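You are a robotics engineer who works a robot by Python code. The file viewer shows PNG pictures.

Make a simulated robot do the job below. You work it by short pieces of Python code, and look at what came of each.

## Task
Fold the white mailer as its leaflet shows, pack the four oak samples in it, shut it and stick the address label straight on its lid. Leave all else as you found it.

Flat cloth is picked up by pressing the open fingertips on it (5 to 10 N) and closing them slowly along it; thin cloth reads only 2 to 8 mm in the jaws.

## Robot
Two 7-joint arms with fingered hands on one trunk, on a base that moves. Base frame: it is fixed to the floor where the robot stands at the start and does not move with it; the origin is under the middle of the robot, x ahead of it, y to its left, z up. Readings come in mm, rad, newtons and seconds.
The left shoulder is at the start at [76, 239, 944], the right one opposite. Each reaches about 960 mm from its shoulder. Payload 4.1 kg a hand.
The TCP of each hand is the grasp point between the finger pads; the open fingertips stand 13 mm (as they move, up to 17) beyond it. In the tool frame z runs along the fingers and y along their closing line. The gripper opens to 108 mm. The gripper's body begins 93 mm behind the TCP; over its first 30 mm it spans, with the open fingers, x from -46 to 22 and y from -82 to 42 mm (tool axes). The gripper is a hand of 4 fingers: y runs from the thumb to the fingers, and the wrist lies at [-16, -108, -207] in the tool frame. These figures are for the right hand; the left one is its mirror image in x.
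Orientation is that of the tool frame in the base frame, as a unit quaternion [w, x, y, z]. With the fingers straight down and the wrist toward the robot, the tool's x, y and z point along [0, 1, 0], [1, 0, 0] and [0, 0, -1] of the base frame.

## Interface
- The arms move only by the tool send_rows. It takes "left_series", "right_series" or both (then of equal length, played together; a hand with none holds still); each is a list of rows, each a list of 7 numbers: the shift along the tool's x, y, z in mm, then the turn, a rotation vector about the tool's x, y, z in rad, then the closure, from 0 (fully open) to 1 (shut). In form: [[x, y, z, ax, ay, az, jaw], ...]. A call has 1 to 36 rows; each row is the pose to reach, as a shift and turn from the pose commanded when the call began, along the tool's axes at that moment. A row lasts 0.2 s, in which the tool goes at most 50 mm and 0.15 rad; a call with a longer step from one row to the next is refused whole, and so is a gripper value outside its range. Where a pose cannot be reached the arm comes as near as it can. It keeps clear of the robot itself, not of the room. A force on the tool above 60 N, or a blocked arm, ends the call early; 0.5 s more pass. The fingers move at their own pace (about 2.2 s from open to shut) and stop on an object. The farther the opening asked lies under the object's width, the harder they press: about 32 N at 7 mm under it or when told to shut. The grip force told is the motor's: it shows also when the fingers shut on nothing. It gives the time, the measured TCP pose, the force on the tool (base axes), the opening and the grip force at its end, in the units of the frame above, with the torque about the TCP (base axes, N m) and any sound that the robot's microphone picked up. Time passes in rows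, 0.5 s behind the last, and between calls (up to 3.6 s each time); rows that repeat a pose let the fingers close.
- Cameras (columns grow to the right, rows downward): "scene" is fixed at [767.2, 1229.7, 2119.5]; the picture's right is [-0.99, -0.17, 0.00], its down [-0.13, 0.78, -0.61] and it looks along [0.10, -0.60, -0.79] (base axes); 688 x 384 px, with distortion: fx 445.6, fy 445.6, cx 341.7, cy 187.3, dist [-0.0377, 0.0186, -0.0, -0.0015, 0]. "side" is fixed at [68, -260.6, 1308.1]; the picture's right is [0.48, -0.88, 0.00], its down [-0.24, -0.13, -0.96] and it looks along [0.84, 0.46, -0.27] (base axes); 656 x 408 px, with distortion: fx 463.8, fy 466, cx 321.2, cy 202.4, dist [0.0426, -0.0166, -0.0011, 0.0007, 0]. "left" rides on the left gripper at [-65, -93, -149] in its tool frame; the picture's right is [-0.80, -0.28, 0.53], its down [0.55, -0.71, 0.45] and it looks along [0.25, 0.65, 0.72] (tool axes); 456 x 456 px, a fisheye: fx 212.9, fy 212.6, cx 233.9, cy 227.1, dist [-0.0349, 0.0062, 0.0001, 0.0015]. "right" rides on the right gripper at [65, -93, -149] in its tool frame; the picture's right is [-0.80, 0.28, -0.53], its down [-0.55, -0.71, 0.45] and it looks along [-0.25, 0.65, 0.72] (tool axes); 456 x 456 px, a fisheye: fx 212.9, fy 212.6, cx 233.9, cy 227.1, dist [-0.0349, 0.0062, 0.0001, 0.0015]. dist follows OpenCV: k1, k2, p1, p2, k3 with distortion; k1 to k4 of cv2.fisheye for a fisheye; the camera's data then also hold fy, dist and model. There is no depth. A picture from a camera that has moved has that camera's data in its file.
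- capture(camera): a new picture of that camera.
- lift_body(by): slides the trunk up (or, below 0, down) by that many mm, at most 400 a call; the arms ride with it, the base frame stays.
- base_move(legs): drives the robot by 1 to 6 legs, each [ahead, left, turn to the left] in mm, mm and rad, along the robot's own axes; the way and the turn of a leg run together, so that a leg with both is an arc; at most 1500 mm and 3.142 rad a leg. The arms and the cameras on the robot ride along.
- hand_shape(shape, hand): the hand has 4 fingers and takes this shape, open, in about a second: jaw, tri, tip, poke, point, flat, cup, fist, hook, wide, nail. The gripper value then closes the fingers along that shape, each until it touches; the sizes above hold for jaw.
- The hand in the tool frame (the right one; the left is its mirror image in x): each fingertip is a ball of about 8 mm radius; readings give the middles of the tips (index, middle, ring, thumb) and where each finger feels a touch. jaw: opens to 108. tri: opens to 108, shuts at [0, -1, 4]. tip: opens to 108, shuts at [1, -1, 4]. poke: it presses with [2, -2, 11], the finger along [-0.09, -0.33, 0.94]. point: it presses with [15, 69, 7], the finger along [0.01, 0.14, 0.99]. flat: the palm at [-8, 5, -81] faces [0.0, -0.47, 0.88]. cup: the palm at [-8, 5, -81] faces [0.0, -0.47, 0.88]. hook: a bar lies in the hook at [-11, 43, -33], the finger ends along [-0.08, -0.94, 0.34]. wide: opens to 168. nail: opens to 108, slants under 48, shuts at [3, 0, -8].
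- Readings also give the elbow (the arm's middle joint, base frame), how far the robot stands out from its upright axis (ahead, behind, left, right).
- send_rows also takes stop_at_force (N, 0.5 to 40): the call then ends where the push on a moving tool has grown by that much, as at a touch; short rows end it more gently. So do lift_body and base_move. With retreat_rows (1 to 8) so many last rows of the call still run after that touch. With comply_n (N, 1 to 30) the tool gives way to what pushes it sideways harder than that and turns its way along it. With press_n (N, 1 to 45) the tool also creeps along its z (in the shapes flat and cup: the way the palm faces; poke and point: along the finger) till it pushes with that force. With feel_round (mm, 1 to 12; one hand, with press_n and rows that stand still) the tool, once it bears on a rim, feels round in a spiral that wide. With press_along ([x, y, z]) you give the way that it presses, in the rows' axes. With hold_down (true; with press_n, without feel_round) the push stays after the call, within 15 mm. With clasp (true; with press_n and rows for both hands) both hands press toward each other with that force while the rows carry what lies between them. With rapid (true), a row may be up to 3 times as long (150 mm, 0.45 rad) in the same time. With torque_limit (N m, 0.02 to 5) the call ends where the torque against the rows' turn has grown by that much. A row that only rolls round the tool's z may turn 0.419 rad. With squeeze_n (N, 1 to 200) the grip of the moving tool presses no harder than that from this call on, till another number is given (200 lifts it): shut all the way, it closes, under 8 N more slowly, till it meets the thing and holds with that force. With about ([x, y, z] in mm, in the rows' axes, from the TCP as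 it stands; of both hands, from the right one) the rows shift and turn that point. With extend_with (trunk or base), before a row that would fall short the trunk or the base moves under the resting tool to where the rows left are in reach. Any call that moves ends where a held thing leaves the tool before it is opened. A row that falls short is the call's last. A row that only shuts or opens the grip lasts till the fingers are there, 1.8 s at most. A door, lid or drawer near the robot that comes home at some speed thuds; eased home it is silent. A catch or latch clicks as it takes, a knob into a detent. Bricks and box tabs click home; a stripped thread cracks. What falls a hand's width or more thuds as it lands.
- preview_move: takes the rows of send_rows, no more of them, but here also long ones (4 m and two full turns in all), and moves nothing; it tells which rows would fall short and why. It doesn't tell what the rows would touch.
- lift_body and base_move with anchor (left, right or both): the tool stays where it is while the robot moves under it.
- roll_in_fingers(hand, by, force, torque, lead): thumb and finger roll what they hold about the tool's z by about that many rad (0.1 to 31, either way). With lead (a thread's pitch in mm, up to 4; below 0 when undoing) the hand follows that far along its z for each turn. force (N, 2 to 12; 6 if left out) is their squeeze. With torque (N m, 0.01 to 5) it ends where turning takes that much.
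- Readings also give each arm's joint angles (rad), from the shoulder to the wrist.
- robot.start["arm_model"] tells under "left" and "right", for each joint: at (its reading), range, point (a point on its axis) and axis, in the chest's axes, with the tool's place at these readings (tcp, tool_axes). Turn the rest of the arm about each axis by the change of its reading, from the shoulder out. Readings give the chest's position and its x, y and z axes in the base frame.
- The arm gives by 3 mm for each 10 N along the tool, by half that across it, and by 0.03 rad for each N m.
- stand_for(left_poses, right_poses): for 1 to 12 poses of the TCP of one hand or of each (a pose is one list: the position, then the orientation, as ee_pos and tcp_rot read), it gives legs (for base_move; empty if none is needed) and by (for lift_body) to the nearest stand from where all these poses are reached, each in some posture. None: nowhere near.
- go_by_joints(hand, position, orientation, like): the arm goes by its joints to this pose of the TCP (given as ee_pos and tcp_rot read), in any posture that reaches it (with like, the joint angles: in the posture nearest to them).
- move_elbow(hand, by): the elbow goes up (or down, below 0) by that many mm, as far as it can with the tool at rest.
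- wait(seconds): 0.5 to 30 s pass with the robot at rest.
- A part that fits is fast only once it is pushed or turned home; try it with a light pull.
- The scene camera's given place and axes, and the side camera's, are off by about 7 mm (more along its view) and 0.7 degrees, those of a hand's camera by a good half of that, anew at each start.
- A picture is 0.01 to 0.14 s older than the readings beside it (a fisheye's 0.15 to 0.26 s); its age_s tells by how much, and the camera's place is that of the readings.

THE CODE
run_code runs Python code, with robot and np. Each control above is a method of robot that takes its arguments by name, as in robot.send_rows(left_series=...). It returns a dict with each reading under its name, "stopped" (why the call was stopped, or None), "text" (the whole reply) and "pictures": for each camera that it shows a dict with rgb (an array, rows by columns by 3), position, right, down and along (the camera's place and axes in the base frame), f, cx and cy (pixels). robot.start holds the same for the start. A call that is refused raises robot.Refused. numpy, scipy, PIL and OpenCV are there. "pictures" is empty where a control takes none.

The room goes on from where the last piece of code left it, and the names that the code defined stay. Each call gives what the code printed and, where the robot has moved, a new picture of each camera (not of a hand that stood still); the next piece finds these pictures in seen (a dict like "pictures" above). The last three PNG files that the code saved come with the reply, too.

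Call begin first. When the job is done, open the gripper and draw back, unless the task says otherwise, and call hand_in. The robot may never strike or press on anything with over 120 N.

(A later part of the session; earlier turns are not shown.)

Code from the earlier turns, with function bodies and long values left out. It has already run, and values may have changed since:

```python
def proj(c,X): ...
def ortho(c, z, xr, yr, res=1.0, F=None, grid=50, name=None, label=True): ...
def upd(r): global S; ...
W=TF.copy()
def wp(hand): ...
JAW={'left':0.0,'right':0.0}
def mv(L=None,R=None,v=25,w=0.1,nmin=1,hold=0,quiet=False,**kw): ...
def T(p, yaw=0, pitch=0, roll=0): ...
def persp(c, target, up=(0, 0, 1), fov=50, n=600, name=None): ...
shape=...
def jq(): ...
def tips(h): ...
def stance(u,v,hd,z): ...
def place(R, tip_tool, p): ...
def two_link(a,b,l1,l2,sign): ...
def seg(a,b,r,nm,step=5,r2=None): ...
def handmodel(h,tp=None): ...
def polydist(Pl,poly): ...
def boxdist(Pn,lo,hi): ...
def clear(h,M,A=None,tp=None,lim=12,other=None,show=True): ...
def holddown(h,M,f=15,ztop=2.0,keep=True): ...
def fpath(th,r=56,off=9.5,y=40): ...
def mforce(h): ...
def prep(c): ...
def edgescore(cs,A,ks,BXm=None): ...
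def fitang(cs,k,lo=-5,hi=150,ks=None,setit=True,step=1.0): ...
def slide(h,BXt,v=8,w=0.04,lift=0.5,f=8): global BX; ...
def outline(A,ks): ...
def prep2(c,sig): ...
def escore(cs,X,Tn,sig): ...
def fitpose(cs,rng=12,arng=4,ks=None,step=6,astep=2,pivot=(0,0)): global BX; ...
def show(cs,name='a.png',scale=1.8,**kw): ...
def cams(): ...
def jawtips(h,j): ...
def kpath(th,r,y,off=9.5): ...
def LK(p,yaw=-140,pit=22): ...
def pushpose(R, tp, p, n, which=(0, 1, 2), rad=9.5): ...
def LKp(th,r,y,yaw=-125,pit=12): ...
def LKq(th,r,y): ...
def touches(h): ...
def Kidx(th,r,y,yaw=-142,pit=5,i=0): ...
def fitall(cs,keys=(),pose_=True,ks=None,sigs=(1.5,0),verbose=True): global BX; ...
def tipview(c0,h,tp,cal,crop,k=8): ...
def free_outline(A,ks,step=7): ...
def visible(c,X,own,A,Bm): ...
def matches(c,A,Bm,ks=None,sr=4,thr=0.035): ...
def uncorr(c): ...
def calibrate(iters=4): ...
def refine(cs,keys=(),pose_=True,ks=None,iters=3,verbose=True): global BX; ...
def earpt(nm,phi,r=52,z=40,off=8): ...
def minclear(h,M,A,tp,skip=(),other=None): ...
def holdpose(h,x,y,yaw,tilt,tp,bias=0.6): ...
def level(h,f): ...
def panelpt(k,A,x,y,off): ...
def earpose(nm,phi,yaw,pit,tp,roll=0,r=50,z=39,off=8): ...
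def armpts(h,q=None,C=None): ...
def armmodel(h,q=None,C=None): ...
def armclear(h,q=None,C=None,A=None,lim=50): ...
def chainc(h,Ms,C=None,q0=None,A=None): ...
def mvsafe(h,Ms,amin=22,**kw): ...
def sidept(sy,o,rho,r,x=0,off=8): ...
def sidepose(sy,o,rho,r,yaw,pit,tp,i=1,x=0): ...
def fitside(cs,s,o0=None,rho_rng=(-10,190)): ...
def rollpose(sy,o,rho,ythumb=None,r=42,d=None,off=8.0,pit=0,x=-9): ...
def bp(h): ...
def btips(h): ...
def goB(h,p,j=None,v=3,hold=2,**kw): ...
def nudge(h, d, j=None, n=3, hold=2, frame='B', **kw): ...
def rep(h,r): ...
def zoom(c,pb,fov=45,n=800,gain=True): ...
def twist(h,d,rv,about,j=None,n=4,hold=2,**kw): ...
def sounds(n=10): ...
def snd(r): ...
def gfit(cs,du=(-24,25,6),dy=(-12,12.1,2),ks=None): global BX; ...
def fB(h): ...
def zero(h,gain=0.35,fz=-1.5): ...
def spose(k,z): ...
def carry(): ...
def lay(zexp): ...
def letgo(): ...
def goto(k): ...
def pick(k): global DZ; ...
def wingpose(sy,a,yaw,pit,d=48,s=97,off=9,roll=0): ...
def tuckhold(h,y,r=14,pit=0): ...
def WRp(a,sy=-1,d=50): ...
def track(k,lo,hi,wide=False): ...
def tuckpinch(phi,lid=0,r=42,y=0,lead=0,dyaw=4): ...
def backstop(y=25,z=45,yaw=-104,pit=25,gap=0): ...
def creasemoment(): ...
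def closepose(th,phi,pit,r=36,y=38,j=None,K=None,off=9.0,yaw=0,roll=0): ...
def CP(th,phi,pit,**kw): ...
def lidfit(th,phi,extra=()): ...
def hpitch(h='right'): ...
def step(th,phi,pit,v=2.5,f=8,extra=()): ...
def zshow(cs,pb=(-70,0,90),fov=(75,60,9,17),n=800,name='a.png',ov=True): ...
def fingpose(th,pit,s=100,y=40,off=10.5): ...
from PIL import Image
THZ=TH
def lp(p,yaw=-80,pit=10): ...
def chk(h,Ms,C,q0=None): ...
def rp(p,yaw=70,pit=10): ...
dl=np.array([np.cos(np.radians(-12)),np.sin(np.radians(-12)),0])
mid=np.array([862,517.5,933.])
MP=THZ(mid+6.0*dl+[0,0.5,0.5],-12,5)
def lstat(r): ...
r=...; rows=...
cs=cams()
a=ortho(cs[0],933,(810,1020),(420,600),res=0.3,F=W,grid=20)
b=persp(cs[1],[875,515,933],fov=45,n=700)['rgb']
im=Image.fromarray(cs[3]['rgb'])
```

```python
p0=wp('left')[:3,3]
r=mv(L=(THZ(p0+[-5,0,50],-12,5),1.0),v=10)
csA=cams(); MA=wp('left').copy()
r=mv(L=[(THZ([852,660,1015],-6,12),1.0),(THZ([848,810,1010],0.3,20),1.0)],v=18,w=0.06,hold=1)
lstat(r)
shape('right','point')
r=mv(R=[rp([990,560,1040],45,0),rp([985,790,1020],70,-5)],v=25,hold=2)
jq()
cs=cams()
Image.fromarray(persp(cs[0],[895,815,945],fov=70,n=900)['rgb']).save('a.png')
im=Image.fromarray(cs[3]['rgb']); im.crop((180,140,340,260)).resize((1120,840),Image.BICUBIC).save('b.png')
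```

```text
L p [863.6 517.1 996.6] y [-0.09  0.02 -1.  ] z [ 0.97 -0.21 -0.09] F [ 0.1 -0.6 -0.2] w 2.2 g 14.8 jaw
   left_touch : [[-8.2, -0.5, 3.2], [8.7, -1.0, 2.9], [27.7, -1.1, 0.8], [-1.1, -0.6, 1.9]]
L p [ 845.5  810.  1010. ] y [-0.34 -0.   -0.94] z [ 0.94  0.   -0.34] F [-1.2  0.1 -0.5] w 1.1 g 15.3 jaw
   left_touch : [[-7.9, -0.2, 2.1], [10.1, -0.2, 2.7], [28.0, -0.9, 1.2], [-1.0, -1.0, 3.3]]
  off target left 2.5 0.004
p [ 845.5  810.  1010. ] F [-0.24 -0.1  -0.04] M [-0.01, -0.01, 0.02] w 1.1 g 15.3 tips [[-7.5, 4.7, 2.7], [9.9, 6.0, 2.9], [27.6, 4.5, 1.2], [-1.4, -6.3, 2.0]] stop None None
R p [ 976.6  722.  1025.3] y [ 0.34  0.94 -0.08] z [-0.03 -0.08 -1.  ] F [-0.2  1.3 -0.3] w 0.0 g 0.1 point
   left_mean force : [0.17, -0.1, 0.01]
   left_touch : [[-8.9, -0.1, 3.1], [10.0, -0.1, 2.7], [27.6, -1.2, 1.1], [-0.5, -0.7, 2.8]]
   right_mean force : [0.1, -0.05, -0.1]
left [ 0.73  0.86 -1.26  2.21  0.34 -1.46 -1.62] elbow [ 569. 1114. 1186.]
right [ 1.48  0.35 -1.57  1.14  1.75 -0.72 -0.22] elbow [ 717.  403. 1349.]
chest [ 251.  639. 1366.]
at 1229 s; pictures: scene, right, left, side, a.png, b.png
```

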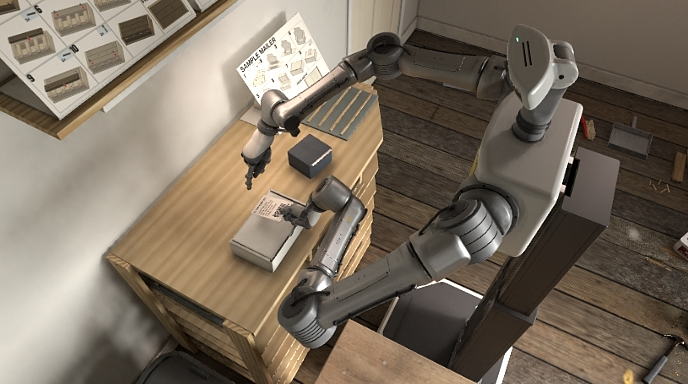

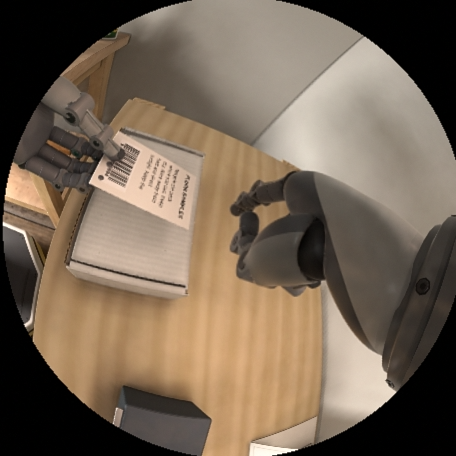

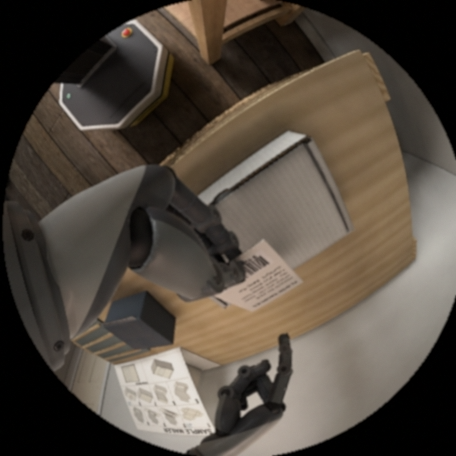

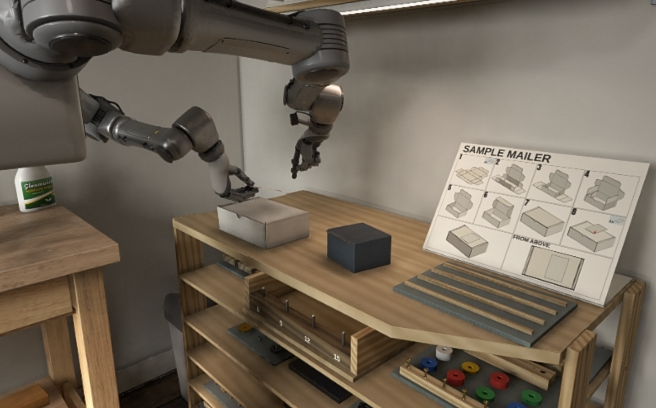

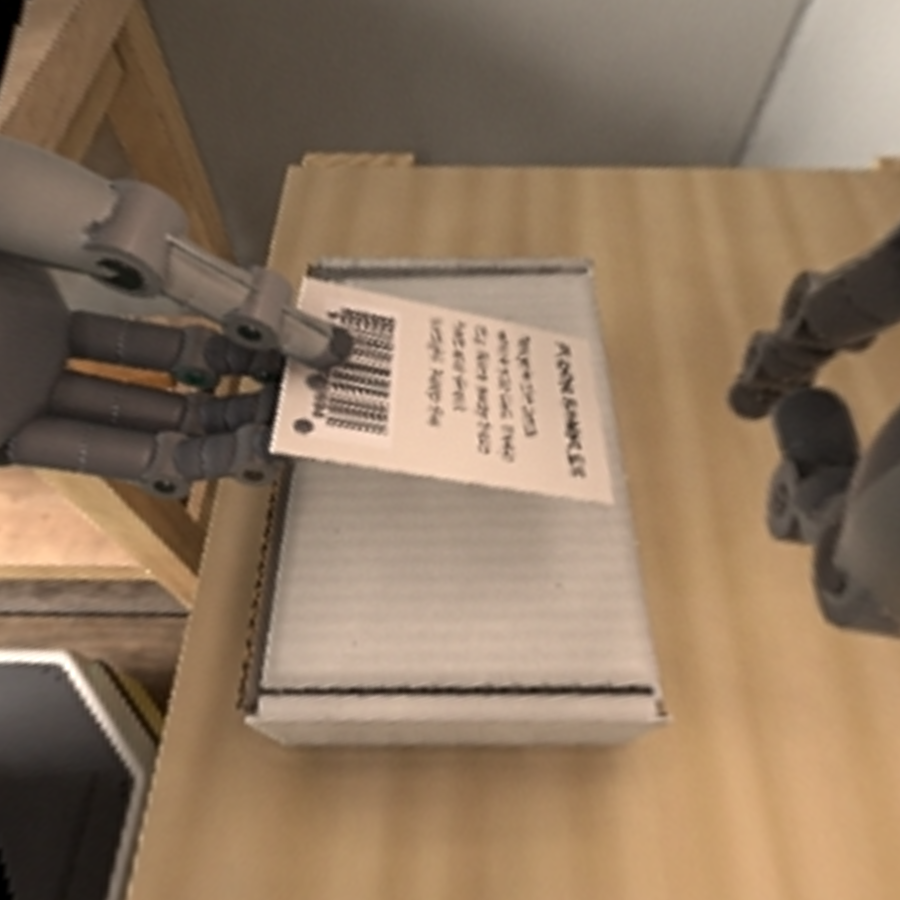

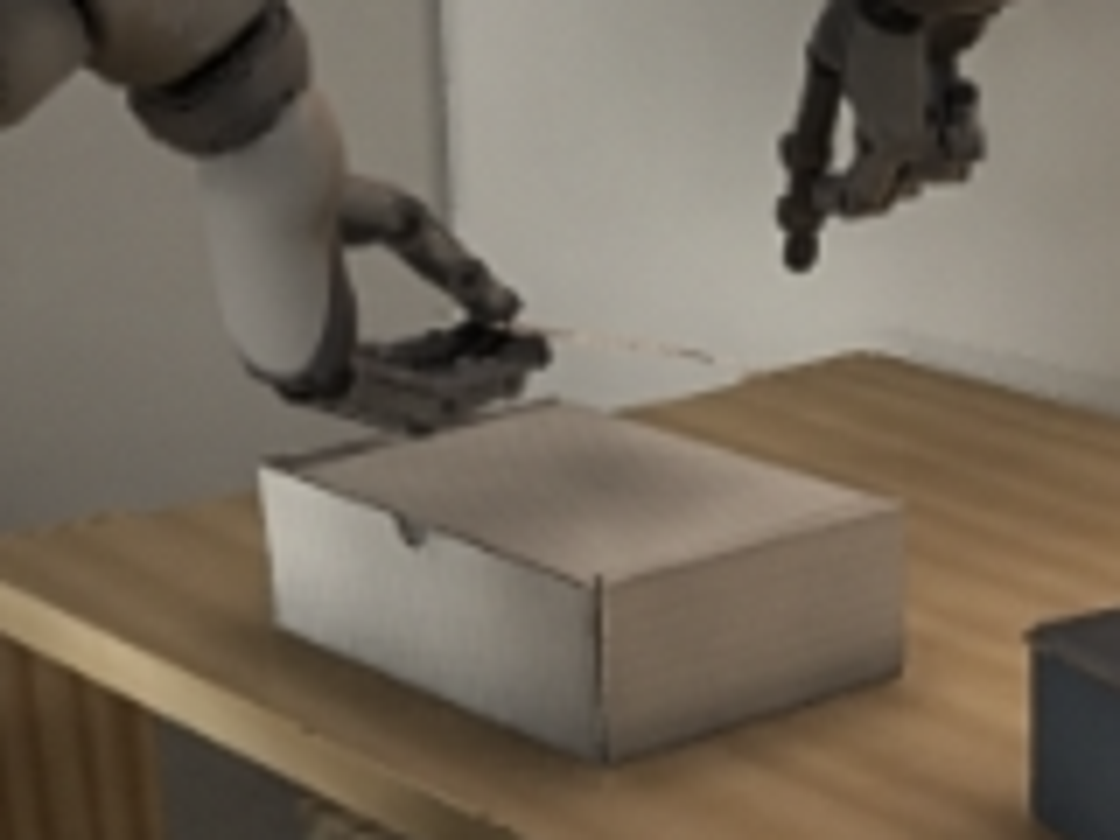

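```python
from scipy.ndimage import map_coordinates, gaussian_filter1d
from scipy.optimize import least_squares
from scipy.spatial.transform import Rotation as RO
import cv2
LW,LL=76.,115.
def P2(c,X): return np.asarray(proj(c,np.asarray(X,float).reshape(-1,3)),float).reshape(-1,2)
def lpose(x):
    M=np.eye(4); M[:3,:3]=RO.from_euler('ZYX',x[3:6],degrees=True).as_matrix(); M[:3,3]=x[:3]; return M
def lpar(M): return np.r_[M[:3,3],RO.from_matrix(M[:3,:3]).as_euler('ZYX',degrees=True)]
def lcorn(M,w=LW,l=LL): return (M[:3,:3]@np.array([[-l/2,w/2,0],[-l/2,-w/2,0],[l/2,-w/2,0],[l/2,w/2,0]]).T).T+M[:3,3]
def ledges(w=LW,l=LL):
    # points (label frame) and outward normals
    E=[]
    for t in np.linspace(-.46,.46,24): E+= [([t*l,w/2,0],[0,1,0],'L'),([t*l,-w/2,0],[0,-1,0],'R')]
    for t in np.linspace(-.44,.44,16): E+= [([l/2,t*w,0],[1,0,0],'F'),([-l/2,t*w,0],[-1,0,0],'N')]
    return E
def findedge(c,X,N,rng=3.0,minc=4):
    a=P2(c,X)[0]; b=P2(c,X+N)[0]
    # tangent in picture
    n=(b-a); n/=np.linalg.norm(n)
    s=np.arange(-rng-1.5,rng+1.5001,0.25)
    pts=a[None]+s[:,None]*n[None]
    im=c['rgb'].astype(float)
    v=np.stack([map_coordinates(im[...,k],[pts[:,1],pts[:,0]],order=1,mode='nearest') for k in range(3)],1)
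    g=np.linalg.norm(gaussian_filter1d(v,2.4,axis=0,order=1),axis=1)*4
    g[:6]=0; g[-6:]=0
    i=int(np.argmax(g))
    if g[i]<minc or i<=6 or i>=len(s)-7: return None
    d=0.5*(g[i-1]-g[i+1])/(g[i-1]-2*g[i]+g[i+1])
    return a+(s[i]+0.25*d)*n
def fitlabel(cl,M0,rngs=(4,2.5,1.5),skip=None,free=range(6),verbose=True):
    x=lpar(M0); free=list(free)
    for rng in rngs:
        M=lpose(x); obs=[]
        for ci,c in enumerate(cl):
            for p,n,k in ledges():
                p=np.array(p,float); n=np.array(n,float)
                if skip and skip(ci,p,k): continue
                q=findedge(c,M[:3,:3]@p+M[:3,3],M[:3,:3]@n,rng)
                if q is not None: obs.append((ci,p,np.cross([0,0,1],n),q))
        G=[[o for o in obs if o[0]==ci] for ci in range(len(cl))]
        G=[(np.array([o[1] for o in g]),np.array([o[2] for o in g]),np.array([o[3] for o in g])) for g in G]
        def res(y):
            xx=x.copy(); xx[free]=y; M=lpose(xx); out=[]
            for c,(p,t,q) in zip(cl,G):
                if len(p)==0: continue
                a=P2(c,p@M[:3,:3].T+M[:3,3]); b=P2(c,(p+t)@M[:3,:3].T+M[:3,3]); d=b-a; d/=np.linalg.norm(d,axis=1)[:,None]
                out.append(d[:,0]*(q-a)[:,1]-d[:,1]*(q-a)[:,0])
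            return np.concatenate(out)
        s=least_squares(res,x[free],loss='cauchy',f_scale=0.35); x[free]=s.x
    if verbose: print('label',np.round(x,2),'n',len(obs),'med',np.round(np.median(abs(s.fun)),2))
    return lpose(x)
# label in tool frame from the pinch
Mp=THZ([867.9,517.0,935.7],-12,5); Ld=lpose(np.array([918.5,505.8,935.5,-12,0,0])); LT=np.linalg.inv(Mp)@Ld
def skipf(ci,p,k):
    if ci==0: return k=='N' and -32<p[1]<30
    if ci==1: return (k=='N' and p[1]<15) or (k=='R' and p[0]<25)
    return False
L0=wp('left')@LT; print('pred',np.round(lpar(L0),2))
def drawl(c,M,tgt,fov,n=700):
    pc=persp(c,tgt,fov=fov,n=n); im=np.ascontiguousarray(pc['rgb'].copy())
    q=P2(pc,lcorn(M))
    for a in q: cv2.circle(im,(int(round(a[0])),int(round(a[1]))),3,(255,0,0),1)
    return im
La=fitlabel([cs[0]],L0,rngs=(6,4,2.5,1.5),skip=skipf)
Lb=fitlabel(cs[:2],La,skip=skipf)
Image.fromarray(np.hstack([drawl(cs[0],Lb,Lb[:3,3],50),drawl(cs[1],Lb,Lb[:3,3],40)])).save('a.png')
o=ortho(cs[0],932,(790,1000),(680,980),res=0.3,F=W,grid=20,name='b.png')
```

```text
pred [897.34 811.68 996.44   0.4   14.95  -0.23]
label [1043.27  671.53 1103.31  -71.85  -27.49   43.67] n 22 med 0.01
label [1043.45  671.24 1103.76  -70.85  -28.32   43.42] n 30 med 0.04
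Traceback (most recent call last):
  File "code196", line 67, in <module>
    Image.fromarray(np.hstack([drawl(cs[0],Lb,Lb[:3,3],50),drawl(cs[1],Lb,Lb[:3,3],40)])).save('a.png')
                               ~~~~~^^^^^^^^^^^^^^^^^^^^^^
  File "code196", line 63, in drawl
    for a in q: cv2.circle(im,(int(round(a[0])),int(round(a[1]))),3,(255,0,0),1)
                ~~~~~~~~~~^^^^^^^^^^^^^^^^^^^^^^^^^^^^^^^^^^^^^^^^^^^^^^^^^^^^^^
cv2.error: OpenCV(4.12.0) :-1: error: (-5:Bad argument) in function 'circle'
> Overload resolution failed:
>  - Can't parse 'center'. Sequence item with index 0 has a wrong type
>  - Can't parse 'center'. Sequence item with index 0 has a wrong type
at 1229 s; pictures: none, as the robot has not moved
```

```python
print(proj(cs[0],lcorn(L0)))
pc=persp(cs[0],L0[:3,3],fov=50,n=700); print(pc.keys()); print(proj(pc,lcorn(L0)))
Image.fromarray(np.hstack([drawl(cs[0],L0,L0[:3,3],50),drawl(cs[1],L0,L0[:3,3],40)])).save('a.png')
o=ortho(cs[0],932,(790,1000),(680,980),res=0.3,F=W,grid=20,name='b.png')
print(cs[0]['rgb'].dtype,cs[0]['rgb'].max())
```

```text
[[44.161 39.103]
 [28.423 52.68 ]
 [78.809 63.7  ]
 [88.758 50.167]]
dict_keys(['position', 'right', 'down', 'along', 'f', 'fy', 'cx', 'cy', 'dist', 'model', 'rgb'])
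[[-391.274  -77.221]
 [-434.311   -3.376]
 [-123.389   18.524]
 [-118.234  -49.49 ]]
Traceback (most recent call last):
  File "code197", line 3, in <module>
    Image.fromarray(np.hstack([drawl(cs[0],L0,L0[:3,3],50),drawl(cs[1],L0,L0[:3,3],40)])).save('a.png')
                                                           ~~~~~^^^^^^^^^^^^^^^^^^^^^^
  File "code196", line 63, in drawl
    for a in q: cv2.circle(im,(int(round(a[0])),int(round(a[1]))),3,(255,0,0),1)
                ~~~~~~~~~~^^^^^^^^^^^^^^^^^^^^^^^^^^^^^^^^^^^^^^^^^^^^^^^^^^^^^^
cv2.error: OpenCV(4.12.0) :-1: error: (-5:Bad argument) in function 'circle'
> Overload resolution failed:
>  - Can't parse 'center'. Sequence item with index 0 has a wrong type
>  - Can't parse 'center'. Sequence item with index 0 has a wrong type
at 1229 s; pictures: none, as the robot has not moved
```

```python
def P2(c,X):
    X=np.asarray(X,float).reshape(-1,3)
    return np.asarray(proj(c,X@W[:3,:3].T+W[:3,3]),float).reshape(-1,2)
La=fitlabel([cs[0]],L0,rngs=(6,4,2.5,1.5),skip=skipf)
Lb=fitlabel(cs[:2],La,skip=skipf)
Image.fromarray(np.hstack([drawl(cs[0],Lb,Lb[:3,3],50),drawl(cs[1],Lb,Lb[:3,3],40)])).save('a.png')
o=ortho(cs[0],932,(790,1000),(680,980),res=0.3,F=W,grid=20,name='b.png')
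print(np.round(lcorn(Lb),1))
```

```text
label [898.53 807.42 998.52  -1.41  15.37  -4.39] n 64 med 0.14
label [898.44 806.94 999.22  -1.18  15.64  -4.54] n 85 med 0.16
[[ 843.   846.  1011.8]
 [ 843.1  770.2 1017.6]
 [ 953.8  767.9  986.6]
 [ 953.8  843.7  980.8]]
at 1229 s; pictures: a.png, b.png
```

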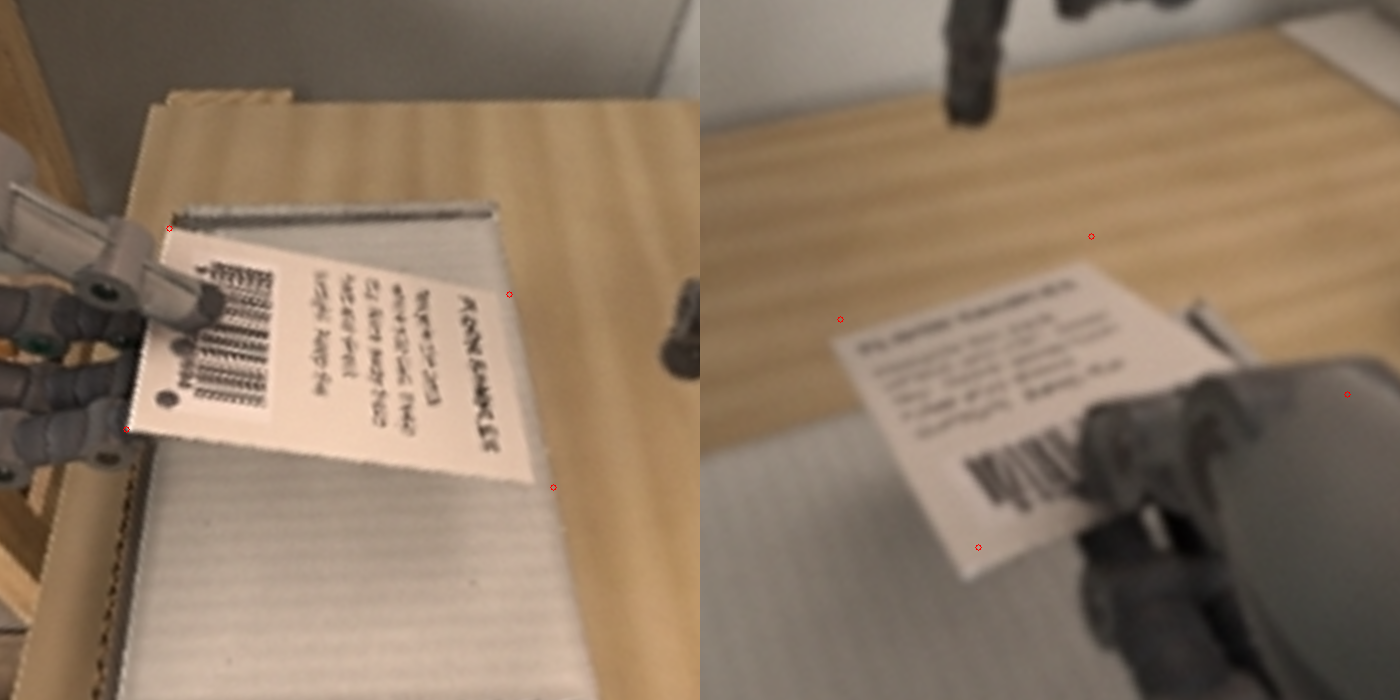

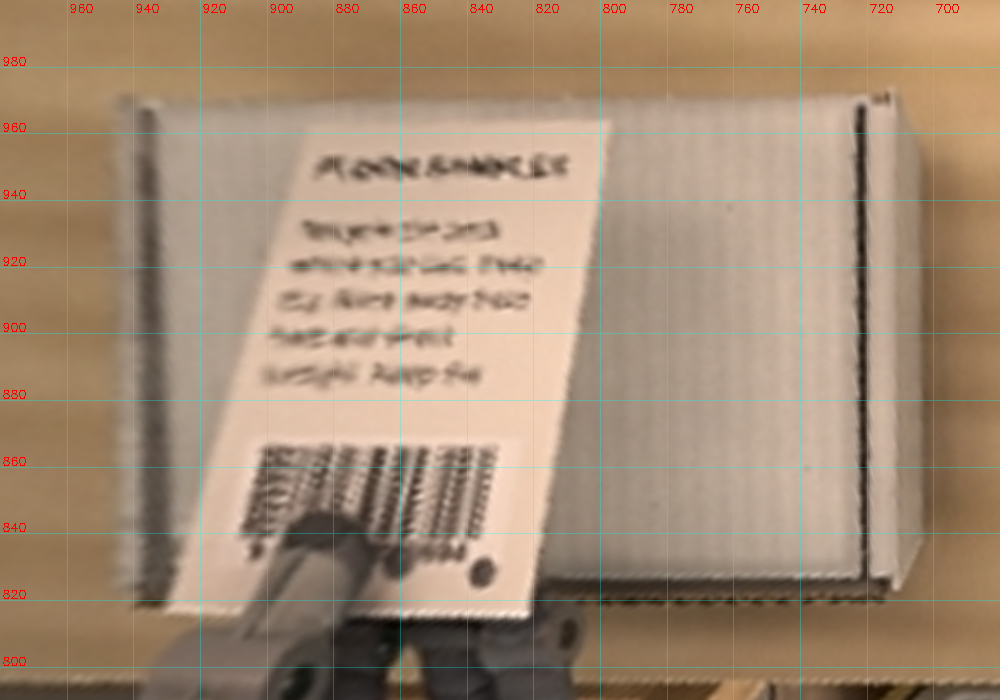

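```python
pa=persp(cs[0],Lb[:3,3],fov=50,n=700); pb=persp(cs[1],Lb[:3,3],fov=40,n=700)
oa=np.array([[169,227],[127,429],[532,483],[497,293]]); ob=np.array([[265,579],[385,259],[130,341]])
def res(x):
    K=lcorn(lpose(x)); return np.r_[(P2(pa,K)-oa).ravel(),(P2(pb,K[[0,2,3]])-ob).ravel()]
s=least_squares(res,lpar(L0)); print(np.round(s.x,2),np.round(s.fun,1))
def res1(x):
    K=lcorn(lpose(x)); return (P2(pa,K)-oa).ravel()
s1=least_squares(res1,lpar(L0)); print(np.round(s1.x,2),np.round(s1.fun,1))
La=fitlabel([cs[0]],lpose(s1.x),rngs=(1.5,1.2),skip=skipf)
Lb=fitlabel(cs[:2],lpose(s.x),rngs=(1.5,1.2),skip=skipf)
Image.fromarray(np.hstack([drawl(cs[0],Lb,Lb[:3,3],50),drawl(cs[1],Lb,Lb[:3,3],40)])).save('a.png')
print(np.round(lcorn(La),1));print(np.round(lcorn(Lb),1))
# side camera sees it edge-on
im=Image.fromarray(cs[3]['rgb']).crop((220,170,310,215)).resize((1350,675),Image.BICUBIC); im=np.array(im)
for M,col in ((La,(0,255,0)),(Lb,(255,0,0))):
    for a in (P2(cs[3],lcorn(M))+0.5-[220,170])*15: cv2.circle(im,(int(a[0]),int(a[1])),4,col,1)
Image.fromarray(im).save('b.png')
print('in tool',np.round(np.linalg.inv(wp('left'))@Lb,3)); print(np.round(LT,3))
```

```text
[896.01 810.79 994.24  -0.98  15.95  -3.08] [-3.4  1.5 -3.5 -0.8  4.8  1.4  1.4  0.6 -1.2 -0.4 -2.2  2.3  0.3 -0.2]
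[896.01 813.01 991.42  -0.93  16.11  -1.57] [-0.6  0.5  0.4 -0.6 -0.1  0.7  0.2 -0.6]
label [896.18 811.73 993.14  -0.35  16.85  -1.95] n 66 med 0.11
label [895.38 810.84 994.76  -1.07  15.75  -2.75] n 116 med 0.2
[[ 841.   850.  1008.6]
 [ 841.3  774.1 1011. ]
 [ 951.4  773.4  977.7]
 [ 951.1  849.4  975.2]]
[[ 840.3  849.8 1008.6]
 [ 839.8  773.9 1012.1]
 [ 950.5  771.8  980.9]
 [ 950.9  847.8  977.4]]
in tool [[ 0.025 -0.999 -0.037  1.257]
 [-0.073  0.035 -0.997 -2.063]
 [ 0.997  0.027 -0.072 50.372]
 [ 0.     0.     0.     1.   ]]
[[ 0.    -1.    -0.     0.435]
 [-0.087  0.    -0.996 -4.317]
 [ 0.996 -0.    -0.087 51.643]
 [ 0.     0.     0.     1.   ]]
at 1229 s; pictures: a.png, b.png
```

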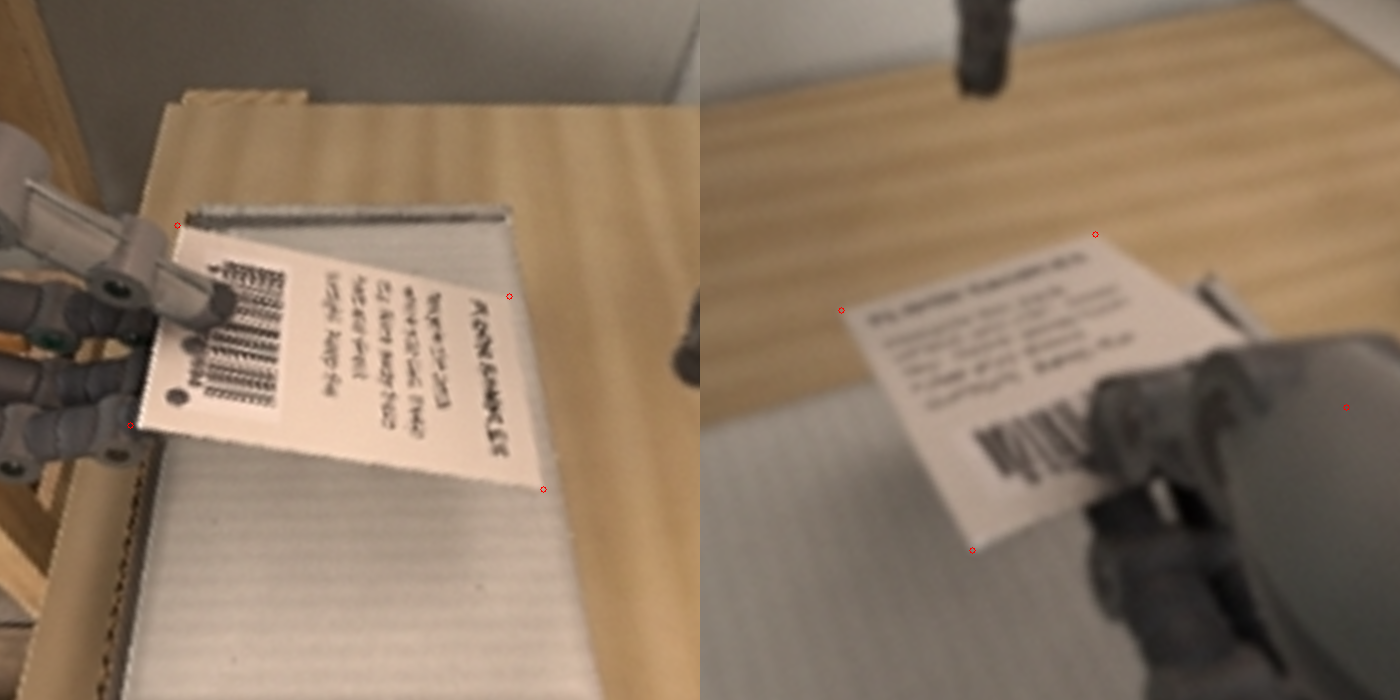

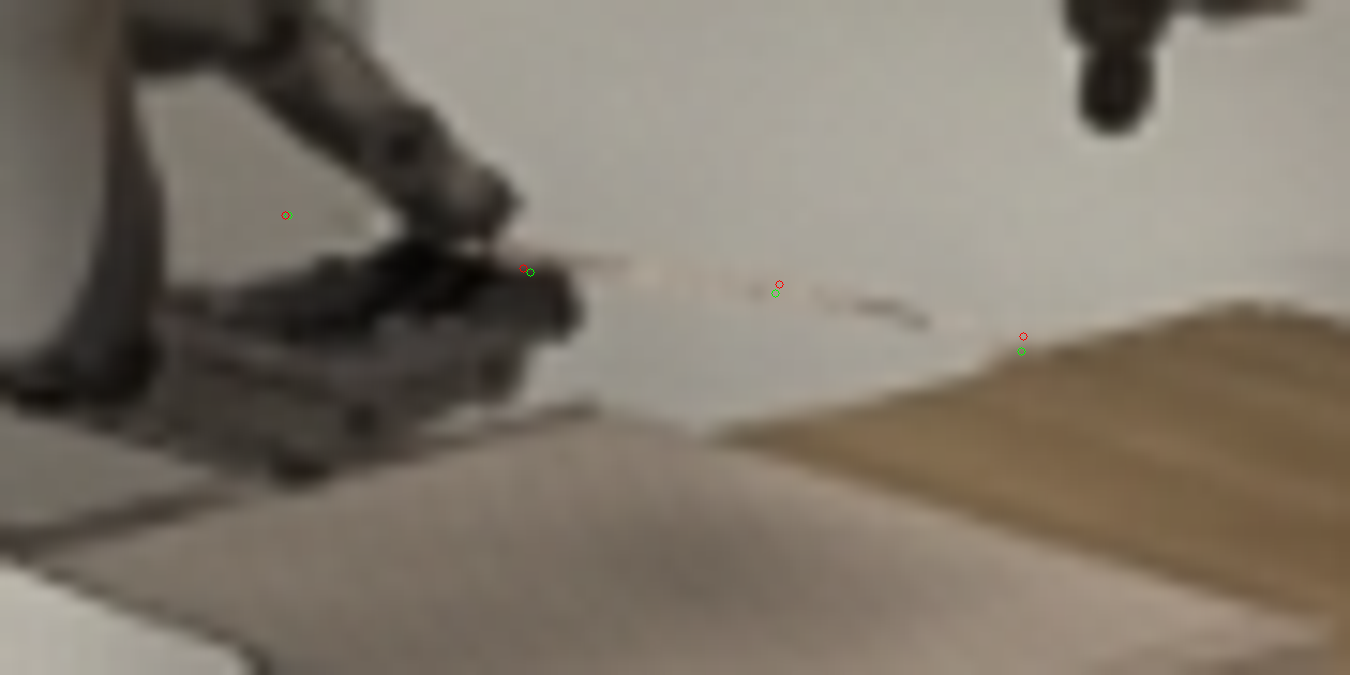

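```python
def lavg(A,B): return lpose((lpar(A)+lpar(B))/2)
LT=np.linalg.inv(wp('left'))@lpose(0.7*lpar(La)+0.3*lpar(Lb))
def ltarget(far,yaw=0.6,tilt=20,roll=0):
    M=lpose(np.array([0,0,0,yaw,tilt,roll],float)); M[:3,3]=np.array(far,float)-M[:3,:3]@[LL/2,0,0]; return M
ML=ltarget([954,810,940])@np.linalg.inv(LT)
print(np.round(ML,3))
r=mv(L=(ML,1.0),R=rp([985,800,1000],70,-5),v=8,w=0.03,hold=3)
lstat(r)
cs=cams()
L0=wp('left')@LT; print('pred',np.round(lpar(L0),2))
La=fitlabel([cs[0]],L0,rngs=(2,1.5,1.2),skip=skipf)
Lb=fitlabel(cs[:2],La,rngs=(2.5,1.5,1.2),skip=skipf)
print(np.round(lcorn(La),1));print(np.round(lcorn(Lb),1))
Image.fromarray(np.hstack([drawl(cs[0],La,La[:3,3],60),drawl(cs[1],La,La[:3,3],50)])).save('a.png')
o=ortho(cs[0],932,(790,1000),(680,980),res=0.3,F=W,grid=20,name='b.png')
im=Image.fromarray(cs[3]['rgb']); im.crop((200,160,320,250)).resize((1120,840),Image.BICUBIC).save('c.png')
```

```text
[[  0.016  -0.398   0.917 852.433]
 [ -0.999   0.024   0.027 808.687]
 [ -0.033  -0.917  -0.397 978.951]
 [  0.      0.      0.      1.   ]]
L p [852.1 806.2 978.1] y [-0.4   0.03 -0.92] z [ 0.92  0.02 -0.4 ] F [ 0.7 -0.3  0.1] w 1.1 g 15.0 jaw
R p [ 974.5  730.3 1006.1] y [ 0.34  0.94 -0.09] z [-0.03 -0.09 -1.  ] F [-0.2 -0.6  0.6] w 0.0 g 0.1 point
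   left_mean force : [-0.1, 0.01, 0.03]
   left_touch : [[-8.3, -0.1, 3.3], [10.0, 0.1, 2.5], [28.2, -0.6, 1.1], [-0.6, -1.8, 2.9]]
   right_mean force : [-0.05, -0.03, -0.13]
  off target left 2.7 0.005
p [852.1 806.2 978.1] F [ 0.19 -0.19 -0.09] M [0.01, 0.01, -0.01] w 1.1 g 15.0 tips [[-7.5, 4.7, 2.7], [9.9, 6.0, 2.9], [27.6, 4.5, 1.2], [-1.4, -6.3, 2.0]] stop None None
pred [899.55 806.96 958.89   0.42  20.03   0.17]
label [900.07 809.07 958.44   1.02  20.33   0.55] n 66 med 0.07
label [899.4  808.37 959.76   0.53  20.04  -0.06] n 112 med 0.14
[[845.6 846.1 978.8]
 [846.7 770.1 978.1]
 [954.5 772.  938.1]
 [953.4 848.  938.8]]
[[845.  845.9 979.4]
 [845.7 769.9 979.5]
 [953.8 770.9 940.1]
 [953.1 846.9 940. ]]
at 1233 s; pictures: scene, right, left, side, a.png, b.png, c.png
```

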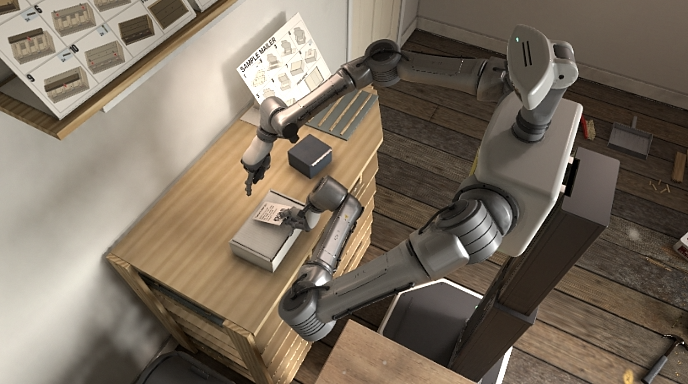

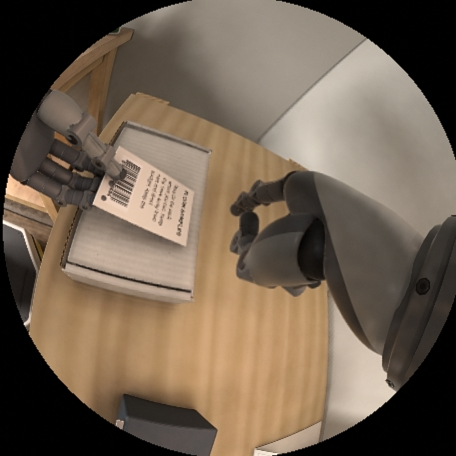

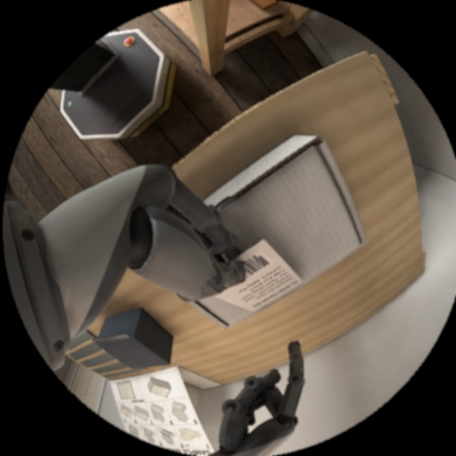

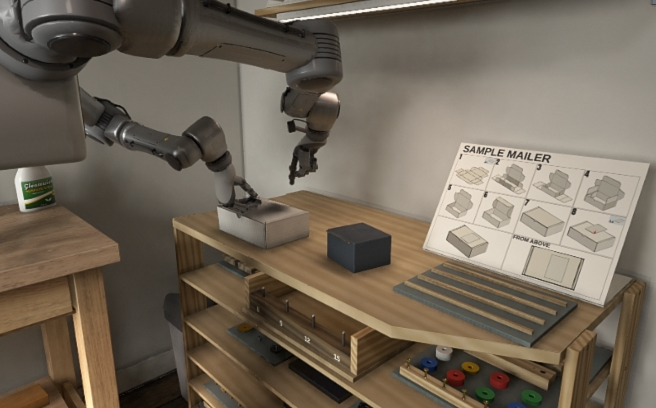

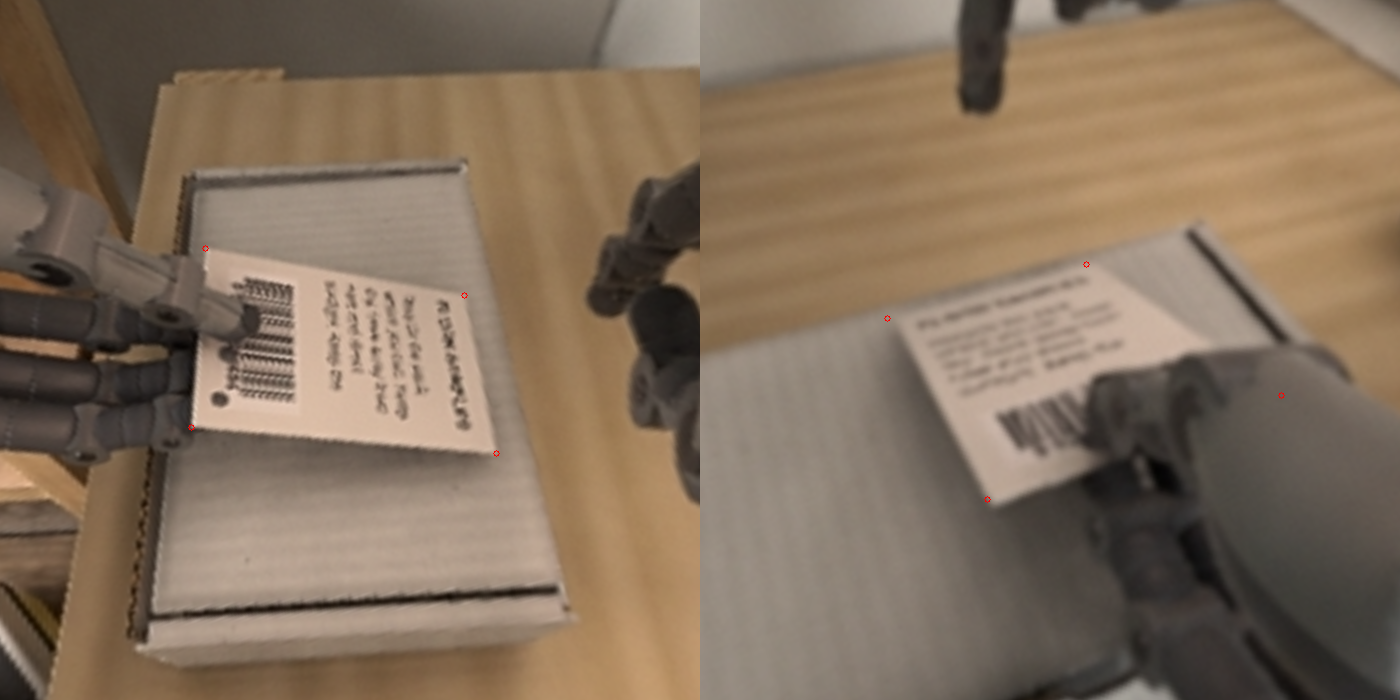

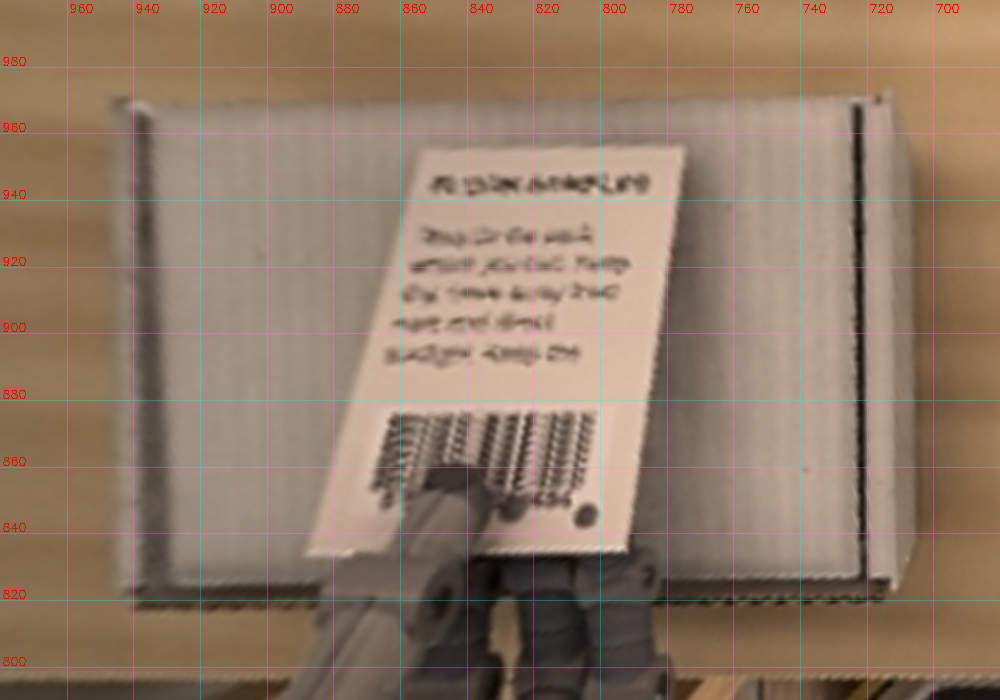

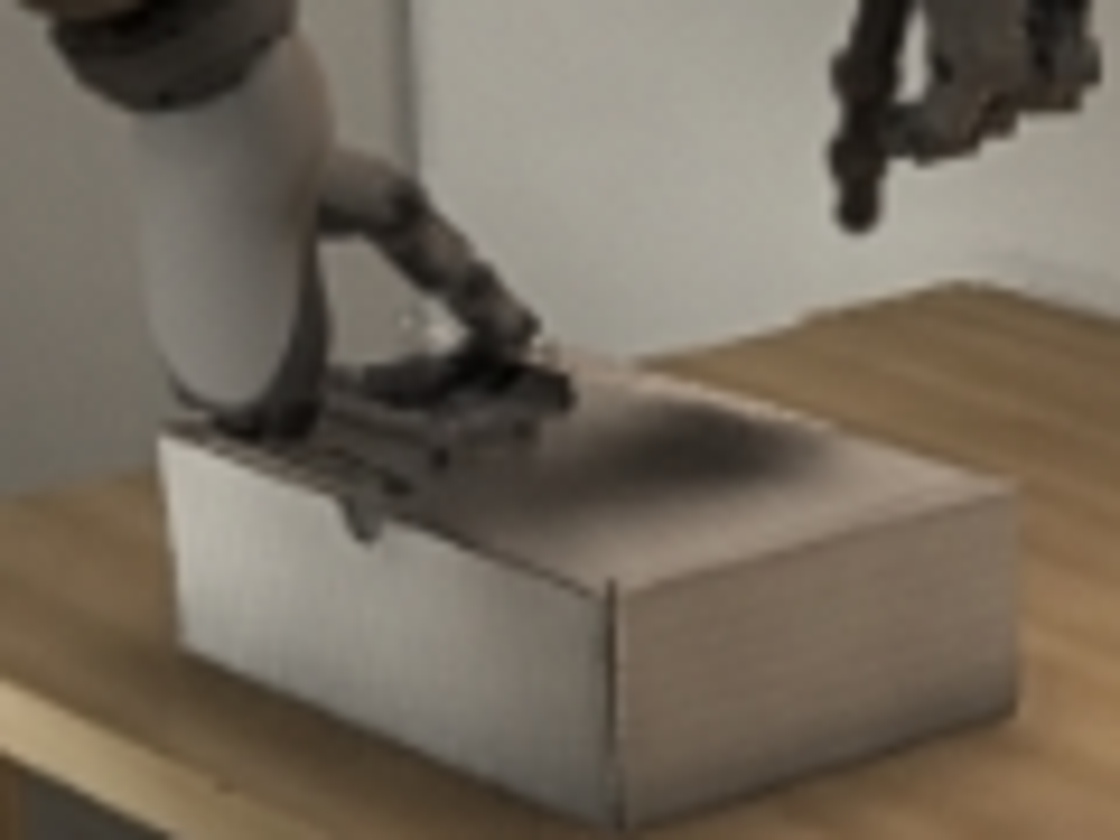

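```python
BX=np.eye(4); a=np.radians(0.55); BX[:2,:2]=[[np.cos(a),-np.sin(a)],[np.sin(a),np.cos(a)]]; BX[:3,3]=[896.5,829,861]
print(np.round(np.array(r['right_fingertips']),1))
tipR=np.array(r['right_fingertips'])[0]
def rp(p,yaw=70,pit=10):
    return place(T([0,0,0],yaw,pit)[:3,:3],tipR,np.array(p,float))
r=mv(R=rp([948,809.5,968],70,0),v=10,hold=2)
r=nudge('left',[0,0,-5.5],1.0,n=4,hold=3)
lstat(r); print('R tip',np.round(tips('right')[0],1))
def meas(showit=True):
    global cs,La,Lb
    cs=cams()
    L0=wp('left')@LT; print('pred',np.round(lpar(L0),2))
    La=fitlabel([cs[0]],L0,rngs=(2,1.5,1.2),skip=skipf)
    Lb=fitlabel(cs[:2],La,rngs=(2.5,1.5,1.2),skip=skipf)
    print(np.round(lcorn(La)[2:],1));print(np.round(lcorn(Lb)[2:],1))
    Image.fromarray(np.hstack([drawl(cs[0],La,La[:3,3],70),drawl(cs[1],La,La[:3,3],50)])).save('a.png')
    o=ortho(cs[0],932,(790,1000),(680,980),res=0.3,F=W,grid=20,name='b.png')
    im=Image.fromarray(cs[3]['rgb']); im.crop((200,160,320,250)).resize((1120,840),Image.BICUBIC).save('c.png')
meas()
```

```text
[[ 14.6  68.    0.3]
 [-10.9  -7.2 -61.1]
 [-26.7 -11.4 -67.9]
 [ 10.6  33.6 -29.3]]
R p [940.5 741.4 969.7] y [0.34 0.94 0.  ] z [ 0.  0. -1.] F [ 0.3  0.2 -0.8] w 0.0 g 0.1 point
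   left_mean force : [-0.02, -0.01, 0.16]
   left_touch : [[-8.1, 0.1, 3.3], [9.9, -0.3, 3.4], [27.2, -0.6, 0.9], [-0.1, -1.4, 2.6]]
   right_mean force : [-0.01, 0.03, 0.05]
  off target right 2.6 0.003
L [-44.5 -21.7 111.4] w 1.7 F [ 0.2 -0.5 -0.8] stop None touch [[-42.0, -13.1, 111.0], [-41.3, -32.1, 110.5], [-43.5, -49.0, 111.2], [-41.5, -21.2, 111.0]]
p [852.2 806.8 972.4] F [ 0.12 -0.24 -0.52] M [0.0, 0.0, 0.0] w 1.7 g 15.3 tips [[-7.6, 4.5, 2.7], [9.4, 6.3, 2.8], [27.5, 4.6, 2.0], [-0.8, -7.2, 1.9]] stop None None
R tip [950.2 810.1 969.7]
pred [899.71 807.43 953.09   0.42  20.03   0.17]
label [899.45 805.82 956.84   0.23  19.76  -0.6 ] n 62 med 0.09
label [900.16 807.58 954.39  -0.28  19.08   0.1 ] n 93 med 0.11
[[953.8 768.  937.8]
 [953.3 844.  937. ]]
[[954.3 769.3 935.5]
 [954.7 845.3 935.7]]
at 1239 s; pictures: scene, right, left, side, a.png, b.png, c.png
```

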